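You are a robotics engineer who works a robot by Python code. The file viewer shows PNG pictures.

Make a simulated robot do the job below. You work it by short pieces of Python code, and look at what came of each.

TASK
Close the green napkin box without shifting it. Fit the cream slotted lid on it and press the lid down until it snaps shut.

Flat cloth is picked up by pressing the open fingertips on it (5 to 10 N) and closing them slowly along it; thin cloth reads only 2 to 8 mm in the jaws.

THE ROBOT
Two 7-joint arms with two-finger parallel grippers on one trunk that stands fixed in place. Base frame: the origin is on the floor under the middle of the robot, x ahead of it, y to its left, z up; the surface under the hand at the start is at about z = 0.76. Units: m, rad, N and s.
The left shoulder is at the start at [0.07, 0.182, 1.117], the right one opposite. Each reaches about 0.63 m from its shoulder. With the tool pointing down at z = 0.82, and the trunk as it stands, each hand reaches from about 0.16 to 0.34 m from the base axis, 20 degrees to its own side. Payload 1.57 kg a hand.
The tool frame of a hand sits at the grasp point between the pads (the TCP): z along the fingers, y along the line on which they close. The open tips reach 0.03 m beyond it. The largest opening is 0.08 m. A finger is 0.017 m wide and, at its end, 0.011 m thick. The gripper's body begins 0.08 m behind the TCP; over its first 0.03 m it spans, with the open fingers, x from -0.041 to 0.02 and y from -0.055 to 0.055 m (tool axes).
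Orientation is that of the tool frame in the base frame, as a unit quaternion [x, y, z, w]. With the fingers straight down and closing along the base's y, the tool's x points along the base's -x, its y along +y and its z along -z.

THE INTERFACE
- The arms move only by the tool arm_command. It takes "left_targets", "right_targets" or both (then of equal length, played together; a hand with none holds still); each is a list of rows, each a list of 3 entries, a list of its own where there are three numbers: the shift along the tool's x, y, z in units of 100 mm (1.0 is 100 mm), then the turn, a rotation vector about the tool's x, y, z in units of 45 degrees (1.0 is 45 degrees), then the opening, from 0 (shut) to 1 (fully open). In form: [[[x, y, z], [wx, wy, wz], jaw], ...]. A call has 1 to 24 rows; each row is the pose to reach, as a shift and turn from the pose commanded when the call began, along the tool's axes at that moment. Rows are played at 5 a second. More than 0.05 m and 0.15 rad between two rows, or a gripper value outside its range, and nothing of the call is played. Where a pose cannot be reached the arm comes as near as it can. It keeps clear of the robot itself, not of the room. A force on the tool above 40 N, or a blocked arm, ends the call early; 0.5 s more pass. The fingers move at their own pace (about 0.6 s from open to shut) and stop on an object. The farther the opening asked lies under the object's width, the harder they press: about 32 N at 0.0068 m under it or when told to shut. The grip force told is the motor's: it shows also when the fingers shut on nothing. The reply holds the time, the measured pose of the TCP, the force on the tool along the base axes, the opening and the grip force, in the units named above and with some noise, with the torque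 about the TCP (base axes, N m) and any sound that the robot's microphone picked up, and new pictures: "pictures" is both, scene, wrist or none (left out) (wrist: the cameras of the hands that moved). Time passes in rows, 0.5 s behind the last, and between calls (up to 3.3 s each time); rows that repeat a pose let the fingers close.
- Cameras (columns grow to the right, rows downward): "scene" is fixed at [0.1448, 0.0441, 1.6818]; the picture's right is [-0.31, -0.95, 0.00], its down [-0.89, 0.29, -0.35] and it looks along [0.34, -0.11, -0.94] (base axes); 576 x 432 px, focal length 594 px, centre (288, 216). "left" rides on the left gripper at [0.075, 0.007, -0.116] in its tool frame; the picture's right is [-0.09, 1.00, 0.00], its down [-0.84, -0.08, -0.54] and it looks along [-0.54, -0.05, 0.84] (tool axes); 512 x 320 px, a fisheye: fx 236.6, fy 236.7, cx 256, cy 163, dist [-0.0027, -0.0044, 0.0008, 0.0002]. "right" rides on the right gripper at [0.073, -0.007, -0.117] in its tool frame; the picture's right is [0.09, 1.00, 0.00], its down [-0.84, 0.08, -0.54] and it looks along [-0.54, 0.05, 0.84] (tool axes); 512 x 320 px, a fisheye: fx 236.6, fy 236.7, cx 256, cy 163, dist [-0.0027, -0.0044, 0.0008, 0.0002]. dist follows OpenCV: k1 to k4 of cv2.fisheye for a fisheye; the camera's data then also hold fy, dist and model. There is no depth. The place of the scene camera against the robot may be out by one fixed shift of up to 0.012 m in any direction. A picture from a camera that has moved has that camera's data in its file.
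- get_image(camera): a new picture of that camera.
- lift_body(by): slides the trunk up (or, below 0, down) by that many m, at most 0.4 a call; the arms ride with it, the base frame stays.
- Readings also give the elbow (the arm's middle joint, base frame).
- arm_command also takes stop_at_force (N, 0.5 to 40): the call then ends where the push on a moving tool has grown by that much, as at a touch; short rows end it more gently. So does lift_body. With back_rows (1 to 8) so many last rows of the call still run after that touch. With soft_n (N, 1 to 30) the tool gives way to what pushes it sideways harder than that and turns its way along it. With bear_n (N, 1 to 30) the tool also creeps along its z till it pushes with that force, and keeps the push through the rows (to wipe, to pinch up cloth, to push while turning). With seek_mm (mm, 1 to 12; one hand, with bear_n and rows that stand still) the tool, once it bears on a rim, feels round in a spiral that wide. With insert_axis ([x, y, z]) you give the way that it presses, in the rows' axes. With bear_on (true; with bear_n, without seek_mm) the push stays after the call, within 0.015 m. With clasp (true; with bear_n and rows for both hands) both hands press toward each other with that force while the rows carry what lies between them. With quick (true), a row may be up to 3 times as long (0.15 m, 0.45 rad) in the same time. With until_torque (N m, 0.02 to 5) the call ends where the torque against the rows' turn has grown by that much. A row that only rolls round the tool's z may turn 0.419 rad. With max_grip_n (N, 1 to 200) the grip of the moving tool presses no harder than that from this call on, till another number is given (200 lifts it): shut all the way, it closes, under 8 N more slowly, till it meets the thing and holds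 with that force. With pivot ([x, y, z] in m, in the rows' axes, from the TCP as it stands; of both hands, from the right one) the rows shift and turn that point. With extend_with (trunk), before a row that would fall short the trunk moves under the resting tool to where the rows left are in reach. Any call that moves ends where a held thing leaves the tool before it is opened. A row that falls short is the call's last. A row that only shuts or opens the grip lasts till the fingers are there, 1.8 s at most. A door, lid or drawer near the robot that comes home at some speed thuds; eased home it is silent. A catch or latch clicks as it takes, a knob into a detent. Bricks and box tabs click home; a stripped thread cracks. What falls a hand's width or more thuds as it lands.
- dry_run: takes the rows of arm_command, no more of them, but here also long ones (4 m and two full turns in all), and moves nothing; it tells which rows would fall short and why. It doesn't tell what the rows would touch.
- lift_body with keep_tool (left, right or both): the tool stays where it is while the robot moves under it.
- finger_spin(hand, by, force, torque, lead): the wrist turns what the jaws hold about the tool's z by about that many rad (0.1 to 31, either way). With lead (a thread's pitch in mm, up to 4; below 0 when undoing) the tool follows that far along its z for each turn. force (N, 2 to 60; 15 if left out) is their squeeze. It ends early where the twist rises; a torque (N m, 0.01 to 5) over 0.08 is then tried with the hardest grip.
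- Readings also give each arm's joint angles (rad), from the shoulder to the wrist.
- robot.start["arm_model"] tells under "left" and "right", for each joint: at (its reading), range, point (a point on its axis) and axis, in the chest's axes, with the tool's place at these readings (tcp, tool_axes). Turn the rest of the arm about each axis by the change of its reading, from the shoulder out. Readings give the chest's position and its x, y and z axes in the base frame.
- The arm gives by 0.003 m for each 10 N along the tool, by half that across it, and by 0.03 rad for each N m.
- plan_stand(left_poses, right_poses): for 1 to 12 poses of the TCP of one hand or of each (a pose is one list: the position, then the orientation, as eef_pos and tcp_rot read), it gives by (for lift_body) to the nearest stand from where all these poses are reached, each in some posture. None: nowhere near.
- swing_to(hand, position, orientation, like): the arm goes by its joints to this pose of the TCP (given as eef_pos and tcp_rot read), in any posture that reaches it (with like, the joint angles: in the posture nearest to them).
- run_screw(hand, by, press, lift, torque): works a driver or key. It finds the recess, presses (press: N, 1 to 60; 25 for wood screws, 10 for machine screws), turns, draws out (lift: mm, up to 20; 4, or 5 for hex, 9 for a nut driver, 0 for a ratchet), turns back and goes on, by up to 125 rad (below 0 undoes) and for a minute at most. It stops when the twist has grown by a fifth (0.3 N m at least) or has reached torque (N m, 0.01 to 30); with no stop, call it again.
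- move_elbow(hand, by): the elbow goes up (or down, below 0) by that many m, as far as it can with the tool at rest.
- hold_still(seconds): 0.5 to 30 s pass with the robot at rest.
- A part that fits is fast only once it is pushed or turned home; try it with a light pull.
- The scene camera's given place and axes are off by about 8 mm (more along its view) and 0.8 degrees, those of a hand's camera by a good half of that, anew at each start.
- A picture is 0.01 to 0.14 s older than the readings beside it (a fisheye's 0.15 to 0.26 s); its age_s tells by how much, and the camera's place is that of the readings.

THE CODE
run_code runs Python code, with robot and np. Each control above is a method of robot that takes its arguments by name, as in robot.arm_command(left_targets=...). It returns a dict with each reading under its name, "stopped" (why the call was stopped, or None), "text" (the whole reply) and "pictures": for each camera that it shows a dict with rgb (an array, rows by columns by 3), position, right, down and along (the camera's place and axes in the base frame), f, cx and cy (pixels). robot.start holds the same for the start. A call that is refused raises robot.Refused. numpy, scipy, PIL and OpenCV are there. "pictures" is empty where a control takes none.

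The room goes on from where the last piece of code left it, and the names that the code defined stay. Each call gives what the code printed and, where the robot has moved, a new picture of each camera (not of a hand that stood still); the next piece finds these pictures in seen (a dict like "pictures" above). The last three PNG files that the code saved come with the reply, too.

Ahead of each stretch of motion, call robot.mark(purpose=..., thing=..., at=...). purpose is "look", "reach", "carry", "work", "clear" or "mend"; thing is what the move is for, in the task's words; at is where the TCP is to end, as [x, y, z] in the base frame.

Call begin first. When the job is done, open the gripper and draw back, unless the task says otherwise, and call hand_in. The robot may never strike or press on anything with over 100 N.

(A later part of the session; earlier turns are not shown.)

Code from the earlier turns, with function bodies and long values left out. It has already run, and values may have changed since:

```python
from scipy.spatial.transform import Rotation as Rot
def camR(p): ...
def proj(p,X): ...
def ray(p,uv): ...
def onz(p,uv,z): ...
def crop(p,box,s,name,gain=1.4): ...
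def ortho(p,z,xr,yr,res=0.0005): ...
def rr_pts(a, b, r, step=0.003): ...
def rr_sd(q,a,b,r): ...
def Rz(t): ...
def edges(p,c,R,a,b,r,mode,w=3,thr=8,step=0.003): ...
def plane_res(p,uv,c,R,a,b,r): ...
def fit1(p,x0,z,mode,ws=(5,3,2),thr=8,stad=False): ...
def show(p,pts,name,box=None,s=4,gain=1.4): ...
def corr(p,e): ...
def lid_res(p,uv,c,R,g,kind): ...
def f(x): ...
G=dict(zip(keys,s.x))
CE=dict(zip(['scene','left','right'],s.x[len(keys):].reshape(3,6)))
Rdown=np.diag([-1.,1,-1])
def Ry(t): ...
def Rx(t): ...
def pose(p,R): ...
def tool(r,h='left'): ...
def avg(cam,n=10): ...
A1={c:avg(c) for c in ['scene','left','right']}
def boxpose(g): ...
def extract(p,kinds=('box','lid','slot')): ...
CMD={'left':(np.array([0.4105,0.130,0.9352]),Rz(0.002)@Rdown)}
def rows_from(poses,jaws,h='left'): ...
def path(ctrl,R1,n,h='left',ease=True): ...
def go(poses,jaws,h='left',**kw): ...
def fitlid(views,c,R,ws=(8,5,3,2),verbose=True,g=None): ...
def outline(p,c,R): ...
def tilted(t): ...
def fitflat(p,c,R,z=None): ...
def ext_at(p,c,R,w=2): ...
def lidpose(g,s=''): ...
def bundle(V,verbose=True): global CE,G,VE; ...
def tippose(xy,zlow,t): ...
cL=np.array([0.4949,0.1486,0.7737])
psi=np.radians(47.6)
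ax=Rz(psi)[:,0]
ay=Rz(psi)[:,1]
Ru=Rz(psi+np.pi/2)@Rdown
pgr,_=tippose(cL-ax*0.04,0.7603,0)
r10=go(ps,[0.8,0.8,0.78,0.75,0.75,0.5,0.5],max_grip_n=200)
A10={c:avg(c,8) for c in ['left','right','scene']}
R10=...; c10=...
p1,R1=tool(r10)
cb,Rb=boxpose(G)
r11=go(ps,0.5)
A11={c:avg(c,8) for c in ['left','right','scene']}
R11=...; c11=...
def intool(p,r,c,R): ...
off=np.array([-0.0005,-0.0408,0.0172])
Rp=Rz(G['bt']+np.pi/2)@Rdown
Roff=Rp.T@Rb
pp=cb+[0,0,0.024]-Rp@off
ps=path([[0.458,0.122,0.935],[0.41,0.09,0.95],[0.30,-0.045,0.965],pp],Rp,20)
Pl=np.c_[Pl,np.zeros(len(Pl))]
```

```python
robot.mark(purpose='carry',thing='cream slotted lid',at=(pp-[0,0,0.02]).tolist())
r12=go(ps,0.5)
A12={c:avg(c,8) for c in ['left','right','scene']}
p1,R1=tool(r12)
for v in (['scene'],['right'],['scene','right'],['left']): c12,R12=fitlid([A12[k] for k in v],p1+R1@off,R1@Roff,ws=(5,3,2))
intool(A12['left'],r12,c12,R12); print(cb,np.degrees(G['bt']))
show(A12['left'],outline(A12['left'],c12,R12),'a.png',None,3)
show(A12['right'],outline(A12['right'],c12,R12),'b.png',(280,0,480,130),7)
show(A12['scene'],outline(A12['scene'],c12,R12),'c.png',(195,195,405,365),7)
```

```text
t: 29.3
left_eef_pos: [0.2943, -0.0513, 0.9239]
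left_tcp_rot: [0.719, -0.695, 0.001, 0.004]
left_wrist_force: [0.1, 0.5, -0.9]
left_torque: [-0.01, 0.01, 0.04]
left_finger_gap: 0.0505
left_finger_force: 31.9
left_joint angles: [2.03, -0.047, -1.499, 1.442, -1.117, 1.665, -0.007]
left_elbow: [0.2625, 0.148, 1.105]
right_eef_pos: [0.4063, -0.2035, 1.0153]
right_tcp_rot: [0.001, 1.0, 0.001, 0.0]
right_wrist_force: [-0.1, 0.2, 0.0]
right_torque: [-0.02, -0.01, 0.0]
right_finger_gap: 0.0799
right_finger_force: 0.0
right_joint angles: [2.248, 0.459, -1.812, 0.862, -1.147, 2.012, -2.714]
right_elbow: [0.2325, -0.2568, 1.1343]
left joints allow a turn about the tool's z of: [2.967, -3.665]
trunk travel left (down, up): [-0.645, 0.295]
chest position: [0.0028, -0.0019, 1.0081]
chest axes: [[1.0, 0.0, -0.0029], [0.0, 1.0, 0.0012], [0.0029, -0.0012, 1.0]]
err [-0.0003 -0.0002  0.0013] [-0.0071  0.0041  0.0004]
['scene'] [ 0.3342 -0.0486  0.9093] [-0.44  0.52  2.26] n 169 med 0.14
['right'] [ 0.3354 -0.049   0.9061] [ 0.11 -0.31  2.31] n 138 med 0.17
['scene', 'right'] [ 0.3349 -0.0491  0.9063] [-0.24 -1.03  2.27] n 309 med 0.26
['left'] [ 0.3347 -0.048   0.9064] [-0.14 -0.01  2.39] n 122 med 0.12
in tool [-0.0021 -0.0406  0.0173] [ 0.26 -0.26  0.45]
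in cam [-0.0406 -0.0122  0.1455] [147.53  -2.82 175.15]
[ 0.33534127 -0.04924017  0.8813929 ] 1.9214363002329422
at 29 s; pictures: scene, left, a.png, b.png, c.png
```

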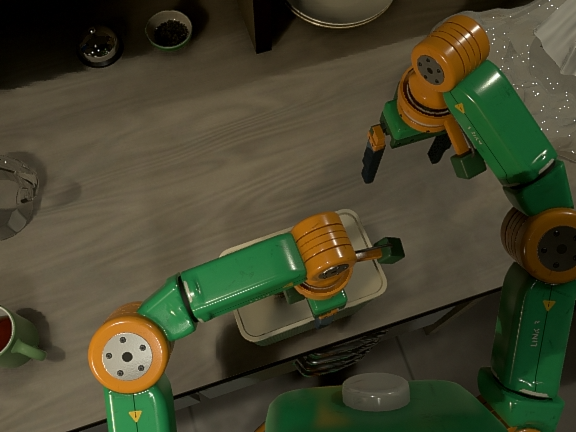

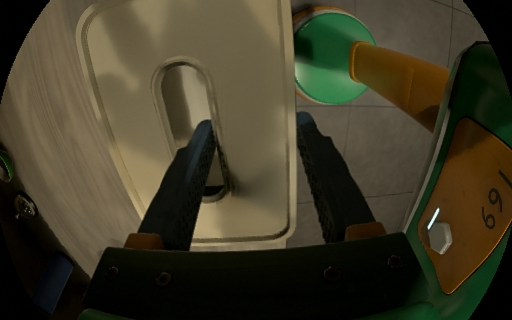

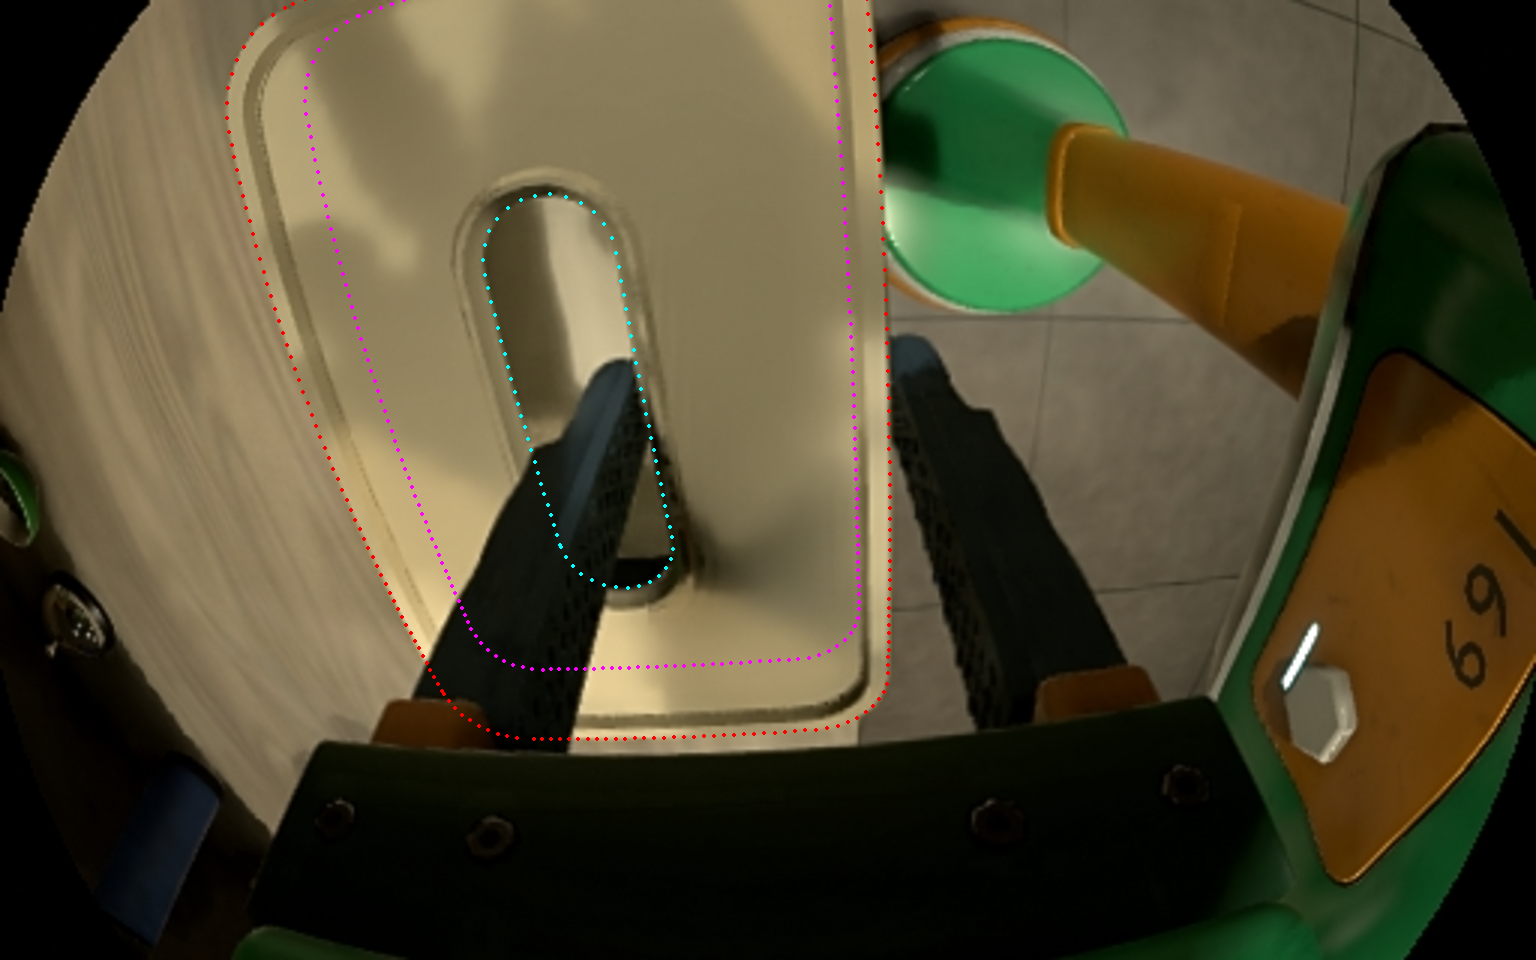

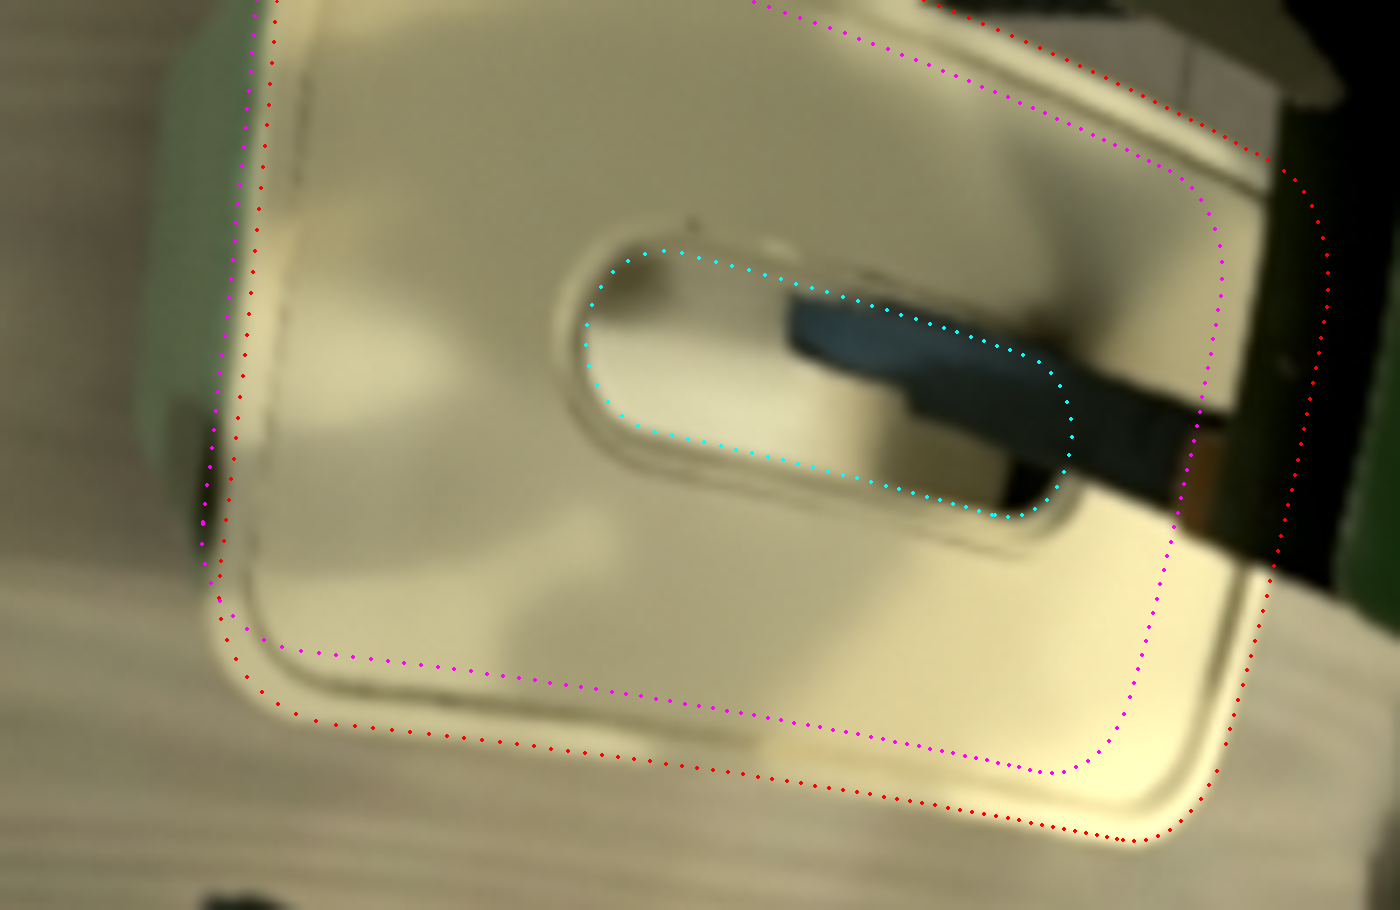

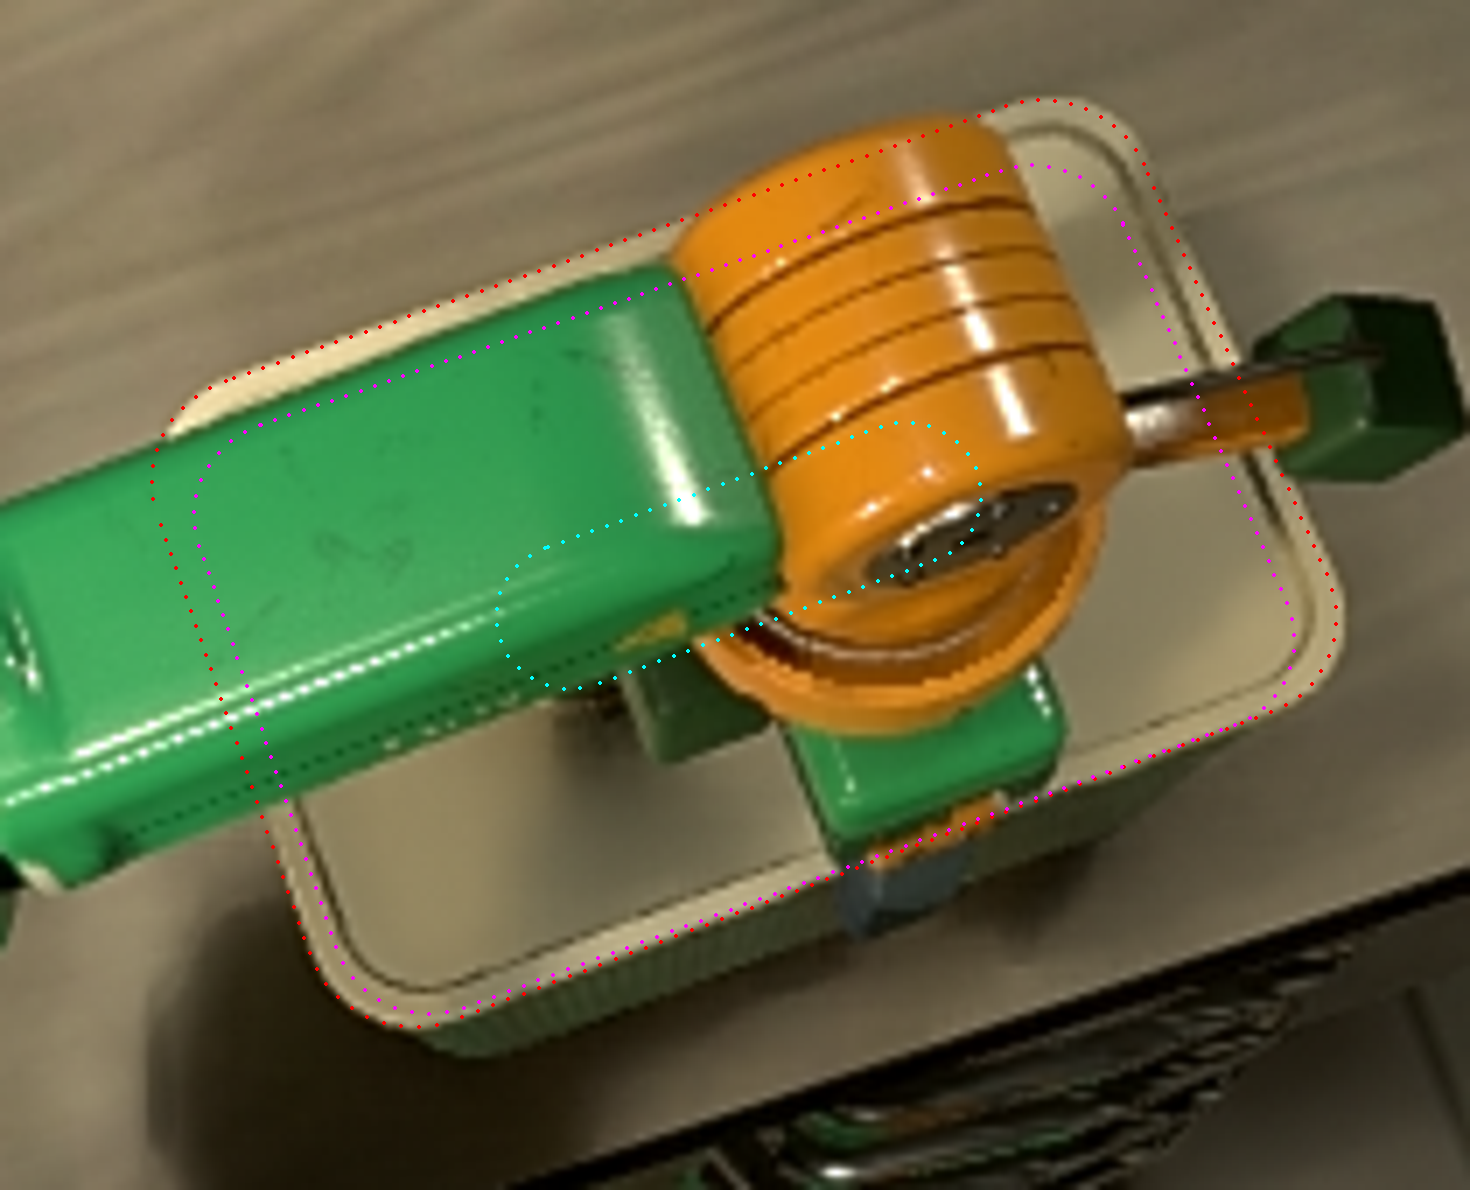

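```python
fitflat(A12['scene'],c12,R12,0.9064); extract(A1['scene'],('box',))
cc=pp+Rp@off+np.array([0.0002,-0.0003,0]); Rp2=Rz(np.radians(-0.35))@Rp; pp2=cc-Rp2@off
dz=[0.004,0.008]+list(np.arange(0.0095,0.0265,0.0015))
ps=[(pp2-[0,0,d],Rp2) for d in dz]
robot.mark(purpose='carry',thing='cream slotted lid',at=(pp2-[0,0,0.02]).tolist())
r13=go(ps,0.5,stop_at_force=4)
def look(r):
    A={c:avg(c,8) for c in ['left','right','scene']}
    p1,R1=tool(r)
    for v in (['scene'],['right'],['scene','right'],['left']): c,R=fitlid([A[k] for k in v],p1+R1@off,R1@Roff,ws=(5,3,2))
    intool(A['left'],r,c,R); fitflat(A['scene'],c,R,c[2])
    show(A['left'],outline(A['left'],c,R),'a.png',None,3)
    crop(A['right'],(280,0,480,130),7,'b.png',1.5)
    crop(A['scene'],(195,195,405,365),7,'c.png',1.8)
    return A
A13=look(r13)
```

```text
scene [ 0.335  -0.0492  0.0413  0.0657  0.1032  0.0204] 2.37 149
scene box [ 0.3353 -0.0493  0.0324  0.0613  0.0985  0.0189] 182 0.13
t: 32.4
left_eef_pos: [0.2953, -0.0515, 0.9026]
left_tcp_rot: [0.716, -0.698, 0.0, 0.002]
left_wrist_force: [0.2, -0.5, 1.0]
left_torque: [-0.02, -0.01, -0.04]
left_finger_gap: 0.0505
left_finger_force: 31.8
left_joint angles: [1.984, -0.037, -1.536, 1.499, -1.159, 1.614, 0.007]
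left_elbow: [0.2679, 0.1512, 1.095]
right_eef_pos: [0.4063, -0.2035, 1.0152]
right_tcp_rot: [0.001, 1.0, 0.001, 0.0]
right_wrist_force: [0.0, 0.2, 0.2]
right_torque: [0.01, 0.01, -0.01]
right_finger_gap: 0.0799
right_finger_force: 0.1
right_joint angles: [2.248, 0.457, -1.812, 0.86, -1.147, 2.012, -2.714]
right_elbow: [0.233, -0.2568, 1.1298]
left joints allow a turn about the tool's z of: [2.967, -3.491]
trunk travel left (down, up): [-0.644, 0.296]
chest position: [0.0027, -0.0021, 1.0081]
chest axes: [[1.0, 0.0, -0.0027], [0.0, 1.0, 0.0013], [0.0027, -0.0013, 1.0]]
stopped in row 13 (left hand): the force on the tool changed by as much as was asked; the commanded pose now lies on the row's line, as far along as the tool got
err [ 0.0005 -0.0003  0.006 ] [-0.0029  0.0028 -0.002 ]
['scene'] [ 0.3349 -0.048   0.8887] [-0.15  0.7   1.67] n 182 med 0.15
['right'] [ 0.336  -0.0481  0.8853] [ 0.33 -0.12  1.82] n 151 med 0.17
['scene', 'right'] [ 0.3355 -0.0484  0.886 ] [-0.11 -0.69  1.69] n 331 med 0.26
['left'] [ 0.3359 -0.047   0.8838] [0.3  0.12 2.06] n 133 med 0.1
in tool [-0.0035 -0.0408  0.0187] [ 0.46 -0.05  0.6 ]
in cam [-0.0408 -0.0124  0.1455] [147.69  -2.99 175.08]
scene [ 0.336  -0.0487  0.0305  0.0658  0.1033  0.0205] 1.75 160
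at 32 s; pictures: scene, left, a.png, b.png, c.png
```

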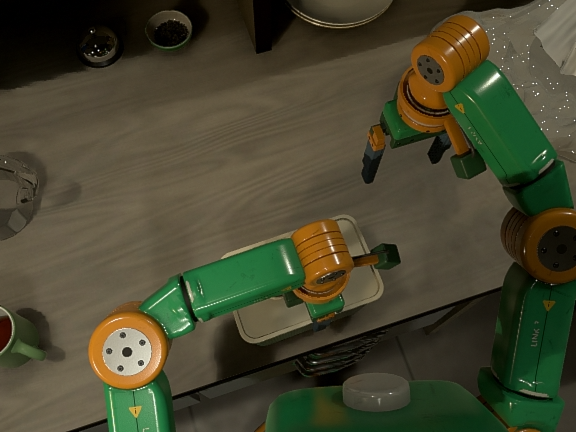

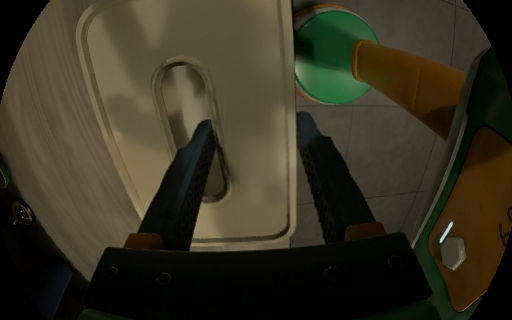

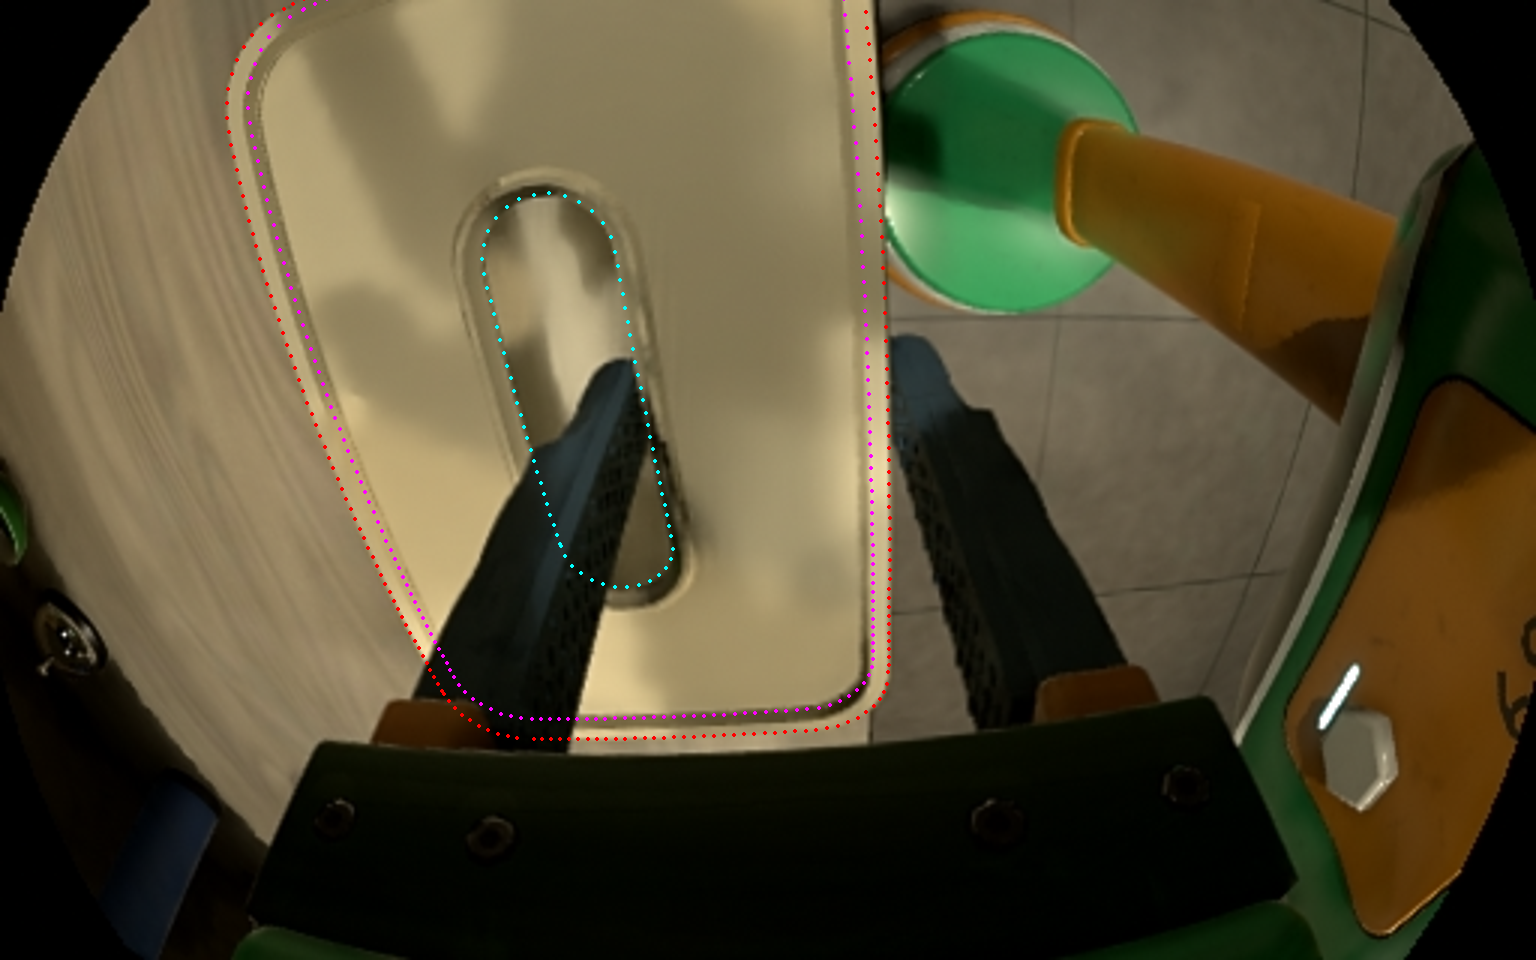

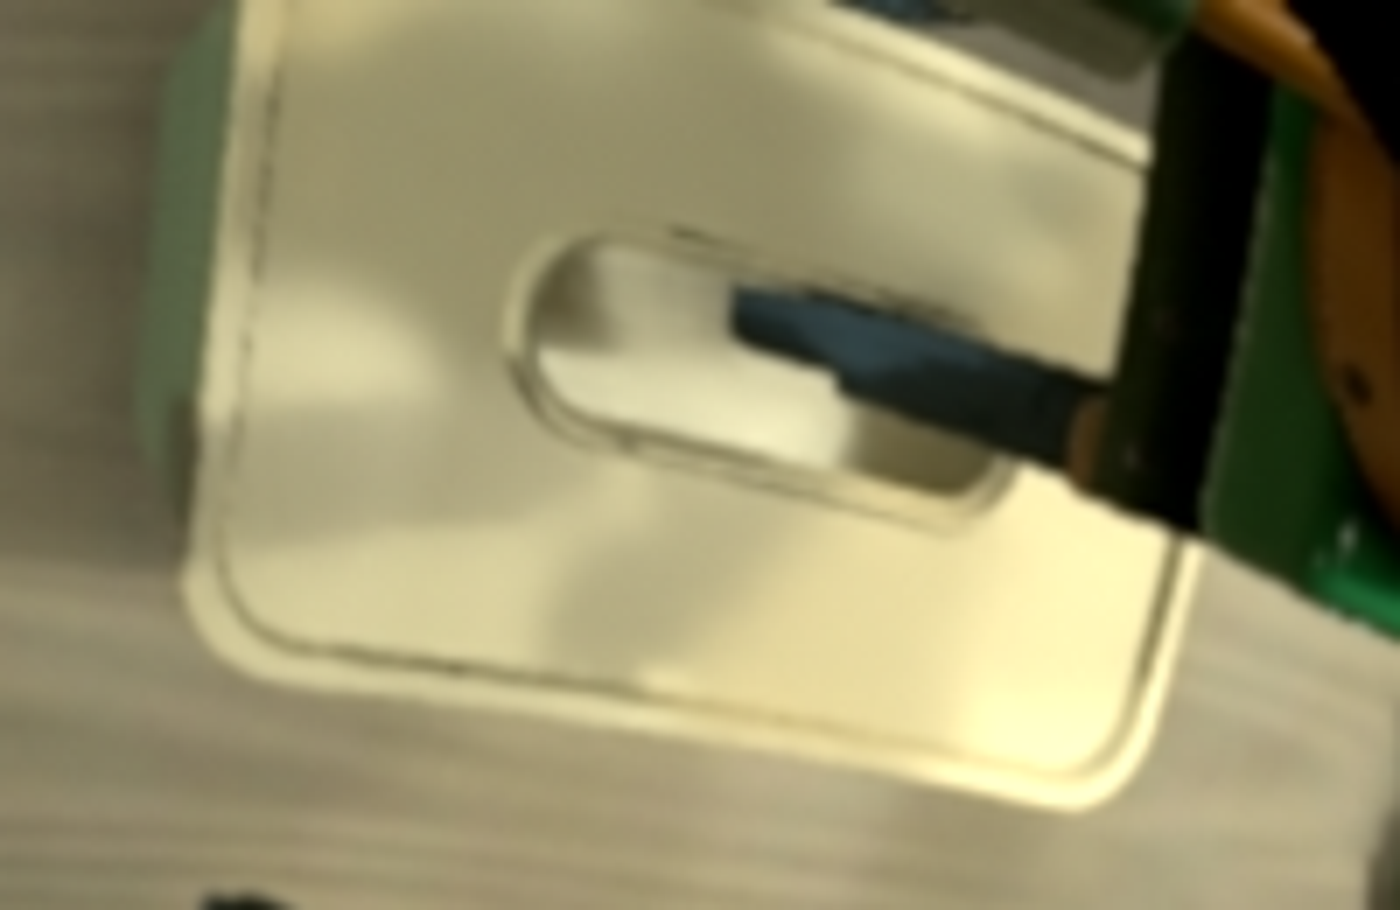

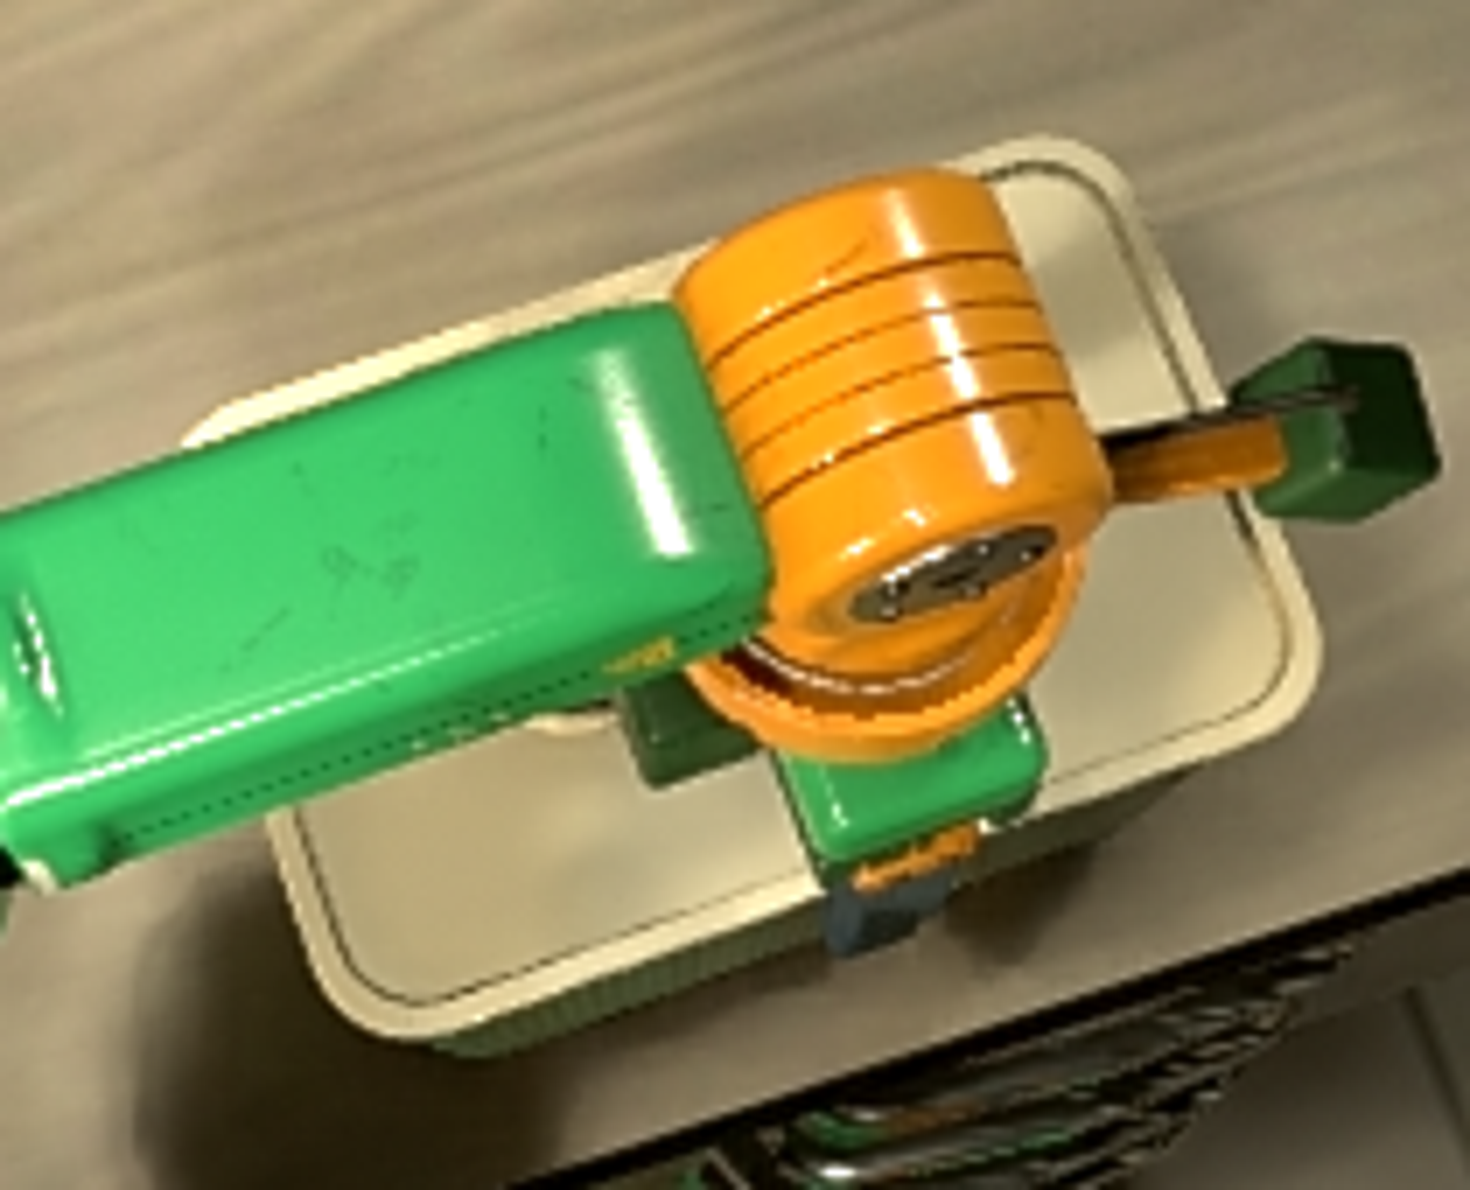

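```python
pc=np.r_[pp2[:2],0.9022]; CMD['left']=(pc,Rp2)
ps=[(pc-[0,0,d],Rp2) for d in np.arange(0.0015,0.0125,0.0012)]
robot.mark(purpose='work',thing='cream slotted lid',at=(pc-[0,0,0.003]).tolist())
r14=go(ps,0.5,stop_at_force=27)
A14=look(r14)
```

```text
t: 35.1
left_eef_pos: [0.2958, -0.0497, 0.9016]
left_tcp_rot: [0.717, -0.697, 0.002, 0.0]
left_wrist_force: [-0.1, 0.5, -1.6]
left_torque: [0.03, 0.07, -0.04]
left_finger_gap: 0.0505
left_finger_force: 32.1
left_joint angles: [1.984, -0.031, -1.536, 1.513, -1.166, 1.609, 0.016]
left_elbow: [0.2707, 0.1529, 1.0944]
right_eef_pos: [0.4064, -0.2036, 1.0153]
right_tcp_rot: [0.001, 1.0, 0.001, 0.0]
right_wrist_force: [0.5, 0.7, 1.0]
right_torque: [-0.01, 0.0, -0.01]
right_finger_gap: 0.0799
right_finger_force: 0.0
right_joint angles: [2.25, 0.457, -1.812, 0.86, -1.147, 2.014, -2.716]
right_elbow: [0.2314, -0.2595, 1.1299]
left joints allow a turn about the tool's z of: [2.967, -3.491]
trunk travel left (down, up): [-0.645, 0.295]
chest position: [0.003, -0.0021, 1.0078]
chest axes: [[1.0, 0.0, -0.0031], [0.0, 1.0, 0.0014], [0.0031, -0.0014, 1.0]]
heard: snap
stopped in row 10 (left hand): the force on the tool changed by as much as was asked; the commanded pose now lies on the row's line, as far along as the tool got
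err [0.001  0.0015 0.0117] [-0.0028 -0.0029  0.0009]
['scene'] [ 0.3351 -0.0478  0.8874] [-0.15  0.76  1.71] n 179 med 0.16
['right'] [ 0.3363 -0.0483  0.885 ] [ 0.35 -0.16  1.88] n 154 med 0.16
['scene', 'right'] [ 0.3358 -0.0482  0.8847] [ 0.18 -1.1   1.82] n 337 med 0.36
['left'] [ 0.3355 -0.0466  0.8842] [-0.    0.08  1.69] n 137 med 0.14
in tool [-0.002  -0.0397  0.0175] [0.16 0.24 0.07]
in cam [-0.0406 -0.012   0.1454] [147.48  -3.16 175.63]
scene [ 0.3358 -0.0483  0.0303  0.0657  0.1031  0.0204] 1.74 151
at 35 s; pictures: scene, a.png, b.png, c.png
```

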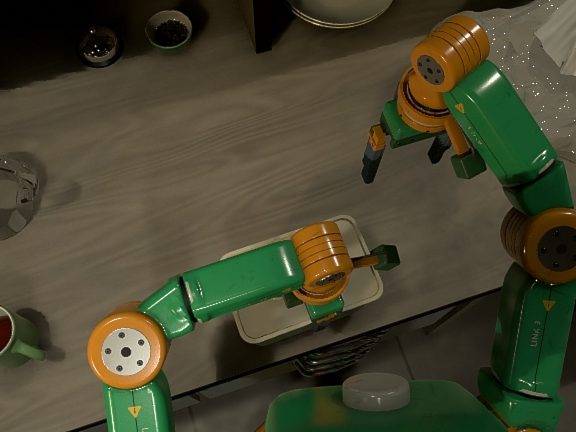

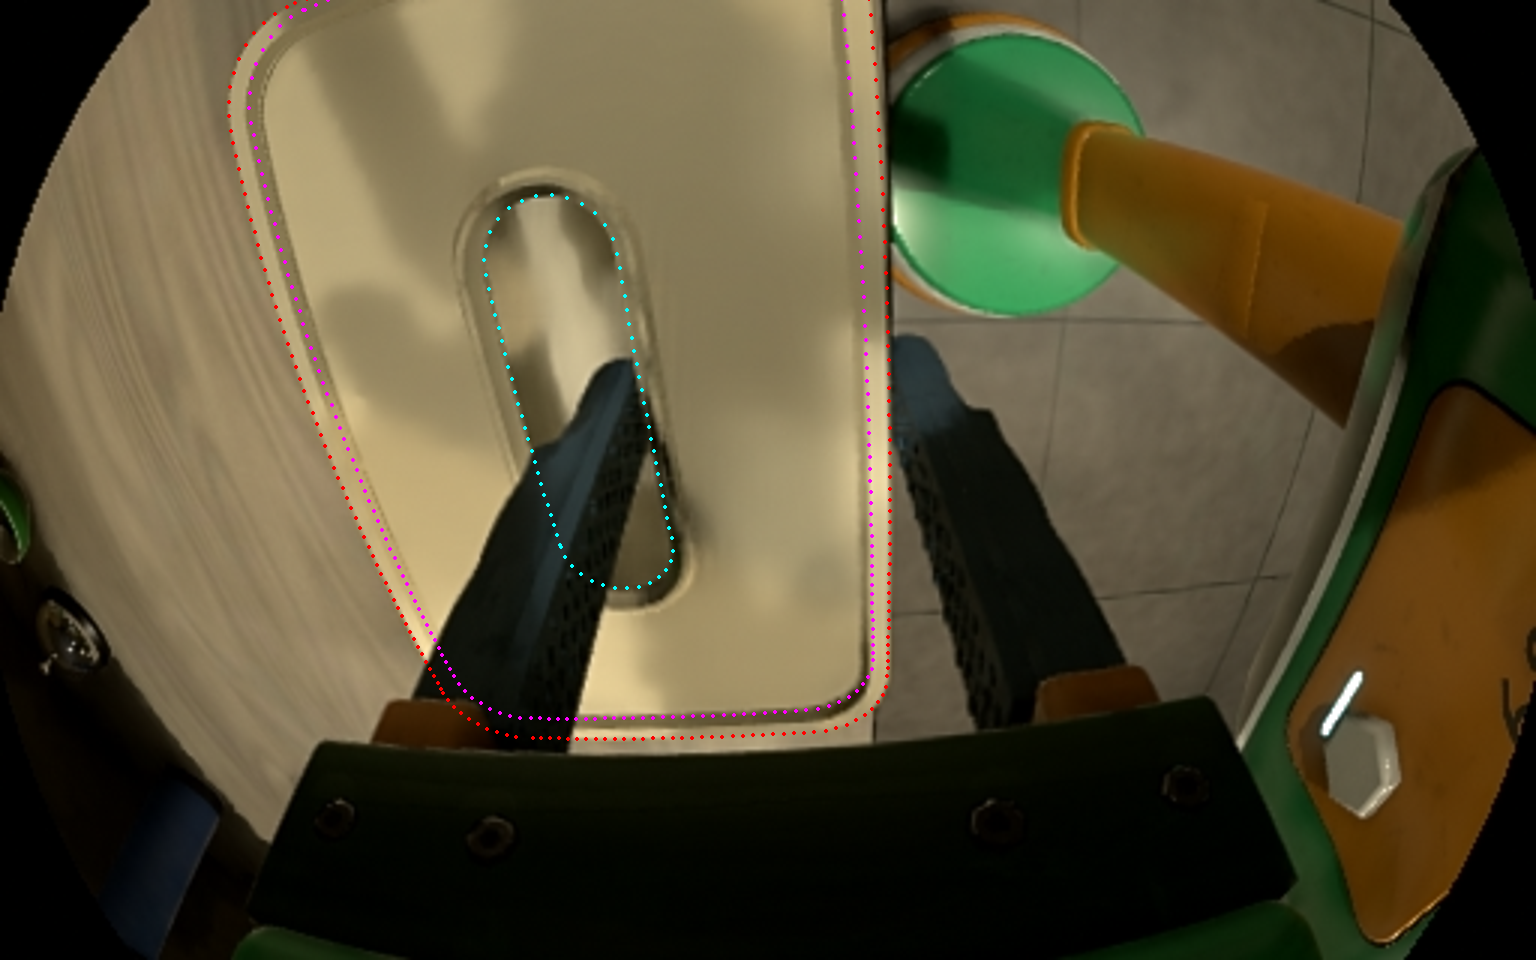

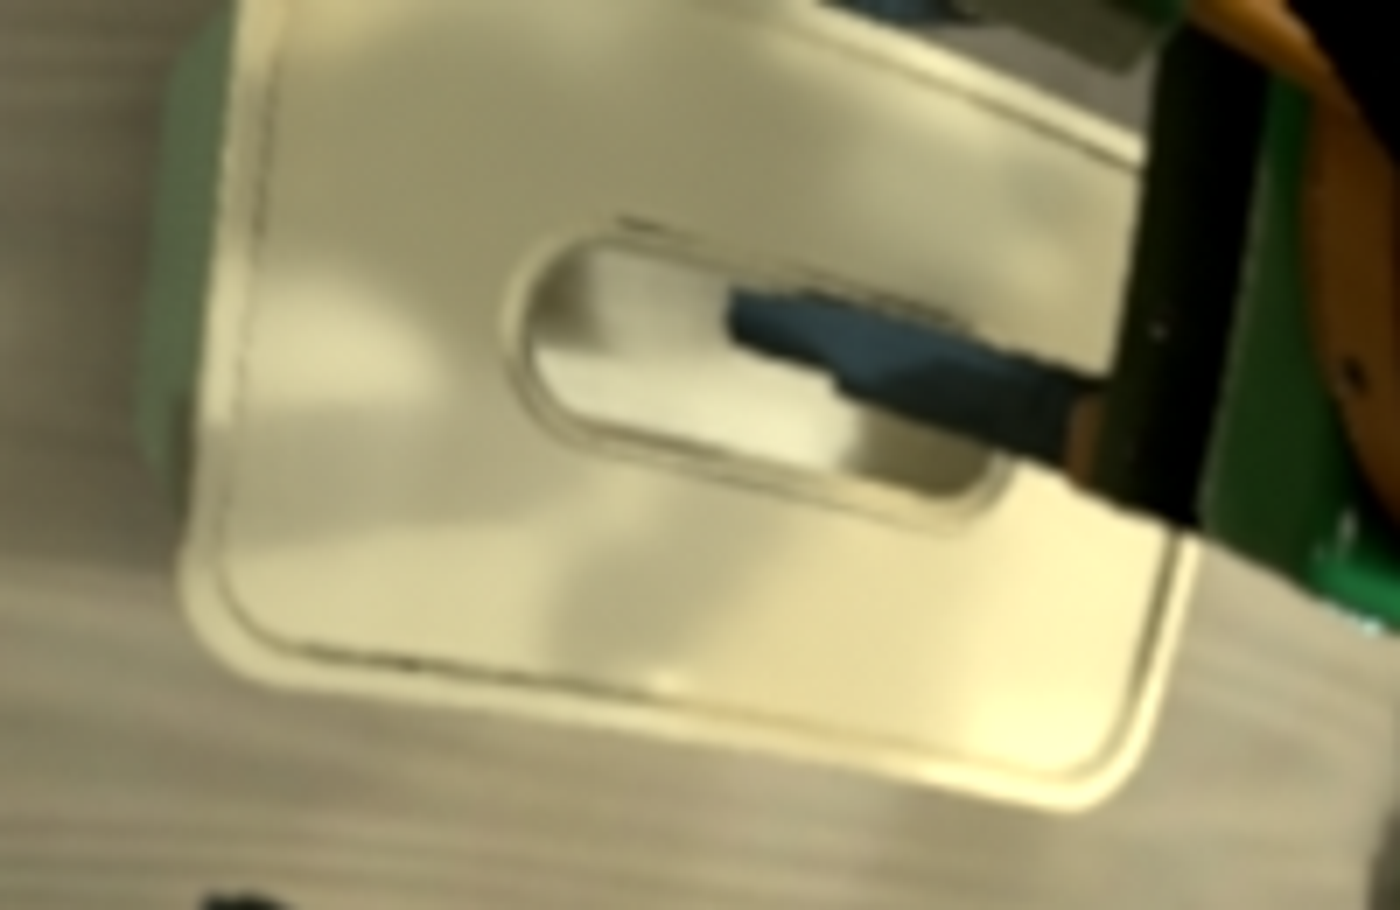

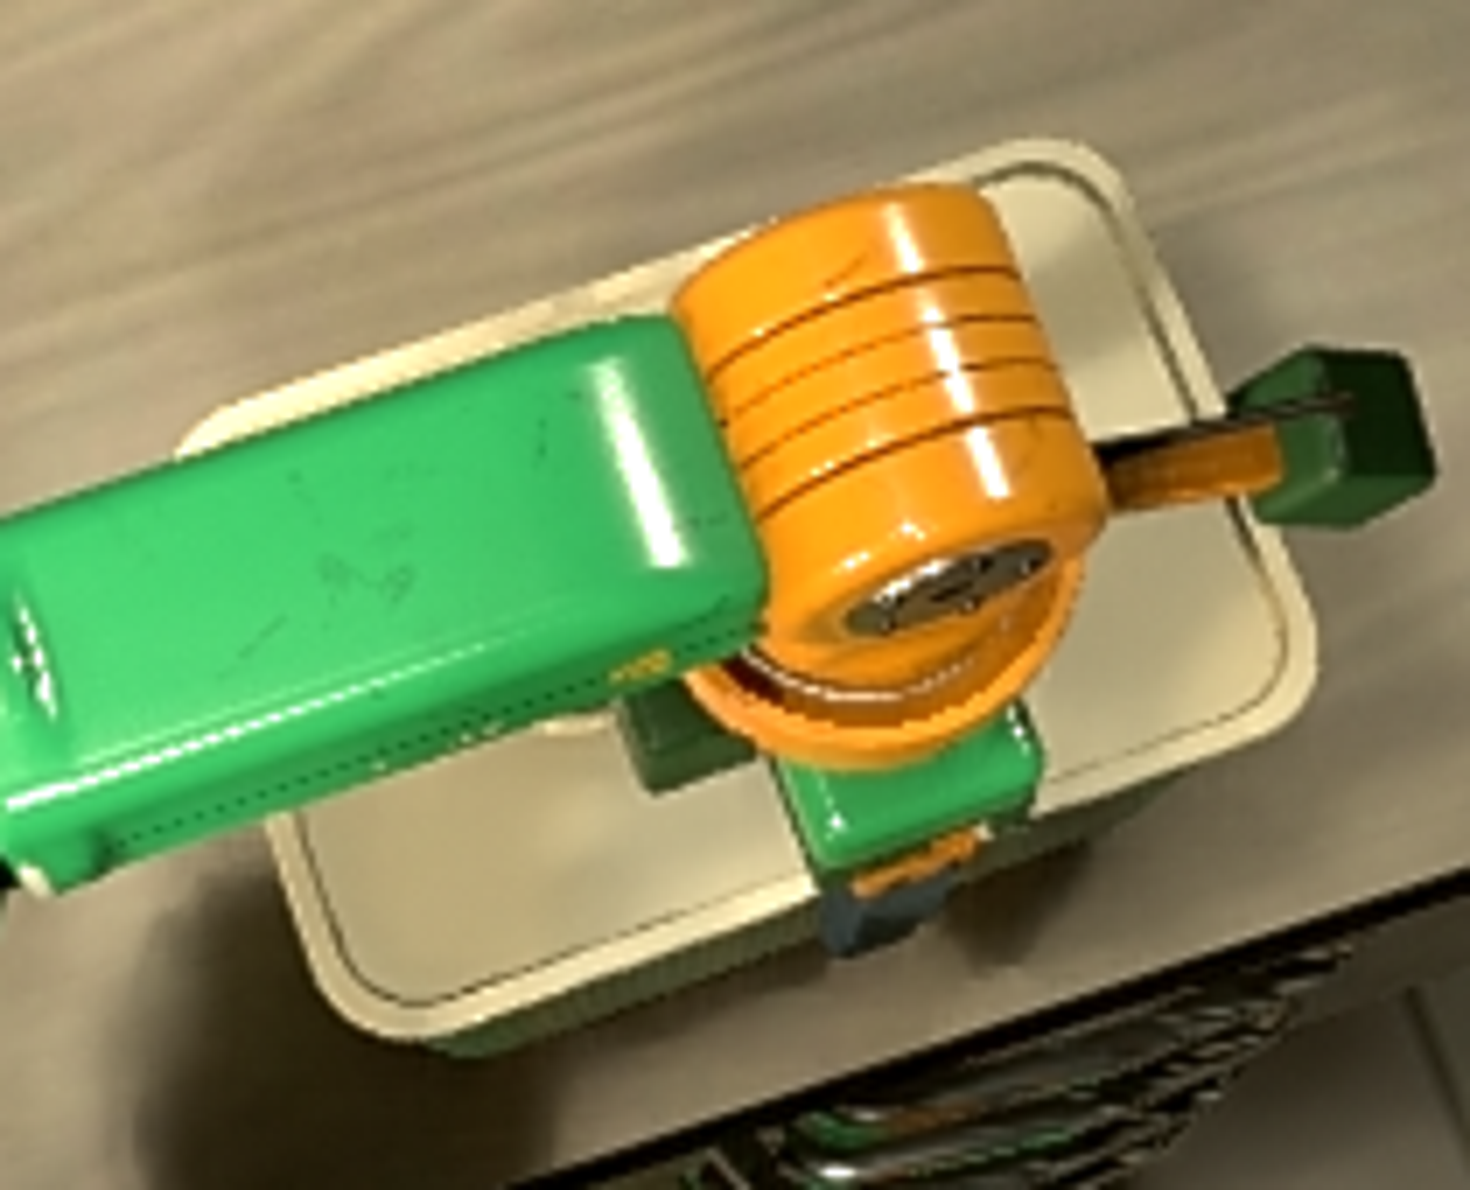

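```python
pc=np.r_[pp2[:2],0.9016]; CMD['left']=(pc,Rp2)
robot.mark(purpose='work',thing='cream slotted lid',at=(pc+[0,0,0.001]).tolist())
r15=go([(pc+[0,0,0.001],Rp2)]*4,0.5)
A15=look(r15)
```

```text
t: 36.2
left_eef_pos: [0.2957, -0.0492, 0.902]
left_tcp_rot: [0.716, -0.698, 0.001, 0.002]
left_wrist_force: [-1.2, 0.3, 1.4]
left_mean force: [0.02, -0.16, 0.06]
left_torque: [-0.11, -0.18, -0.03]
left_finger_gap: 0.0505
left_finger_force: 32.6
left_joint angles: [1.981, -0.031, -1.536, 1.506, -1.164, 1.611, 0.01]
left_elbow: [0.2676, 0.1537, 1.094]
right_eef_pos: [0.4068, -0.2051, 1.0153]
right_tcp_rot: [0.001, 1.0, 0.001, 0.0]
right_wrist_force: [-0.3, 0.0, 0.6]
right_mean force: [-0.05, 0.25, -0.11]
right_torque: [-0.01, 0.01, 0.02]
right_finger_gap: 0.0799
right_finger_force: 0.0
right_joint angles: [2.248, 0.457, -1.812, 0.86, -1.147, 2.012, -2.716]
right_elbow: [0.2339, -0.257, 1.1313]
left joints allow a turn about the tool's z of: [2.967, -3.491]
trunk travel left (down, up): [-0.645, 0.295]
chest position: [0.0025, -0.0018, 1.0081]
chest axes: [[1.0, 0.0, -0.0026], [0.0, 1.0, 0.0011], [0.0026, -0.0011, 1.0]]
err [ 0.0009  0.002  -0.0006] [-0.0043  0.0014 -0.002 ]
['scene'] [ 0.3352 -0.0476  0.8868] [0.   0.8  1.66] n 178 med 0.15
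['right'] [ 0.3364 -0.0476  0.8843] [0.32 0.15 1.81] n 154 med 0.17
['scene', 'right'] [ 0.3358 -0.0478  0.8847] [-0.02 -0.63  1.68] n 331 med 0.27
['left'] [ 0.3353 -0.0468  0.8842] [0.26 0.22 2.06] n 135 med 0.1
in tool [-0.0014 -0.0396  0.0178] [0.5  0.14 0.61]
in cam [-0.0408 -0.0125  0.1456] [147.88  -3.22 175.27]
scene [ 0.3358 -0.048   0.0291  0.0656  0.103   0.02  ] 1.67 159
at 36 s; pictures: scene, a.png, b.png, c.png
```

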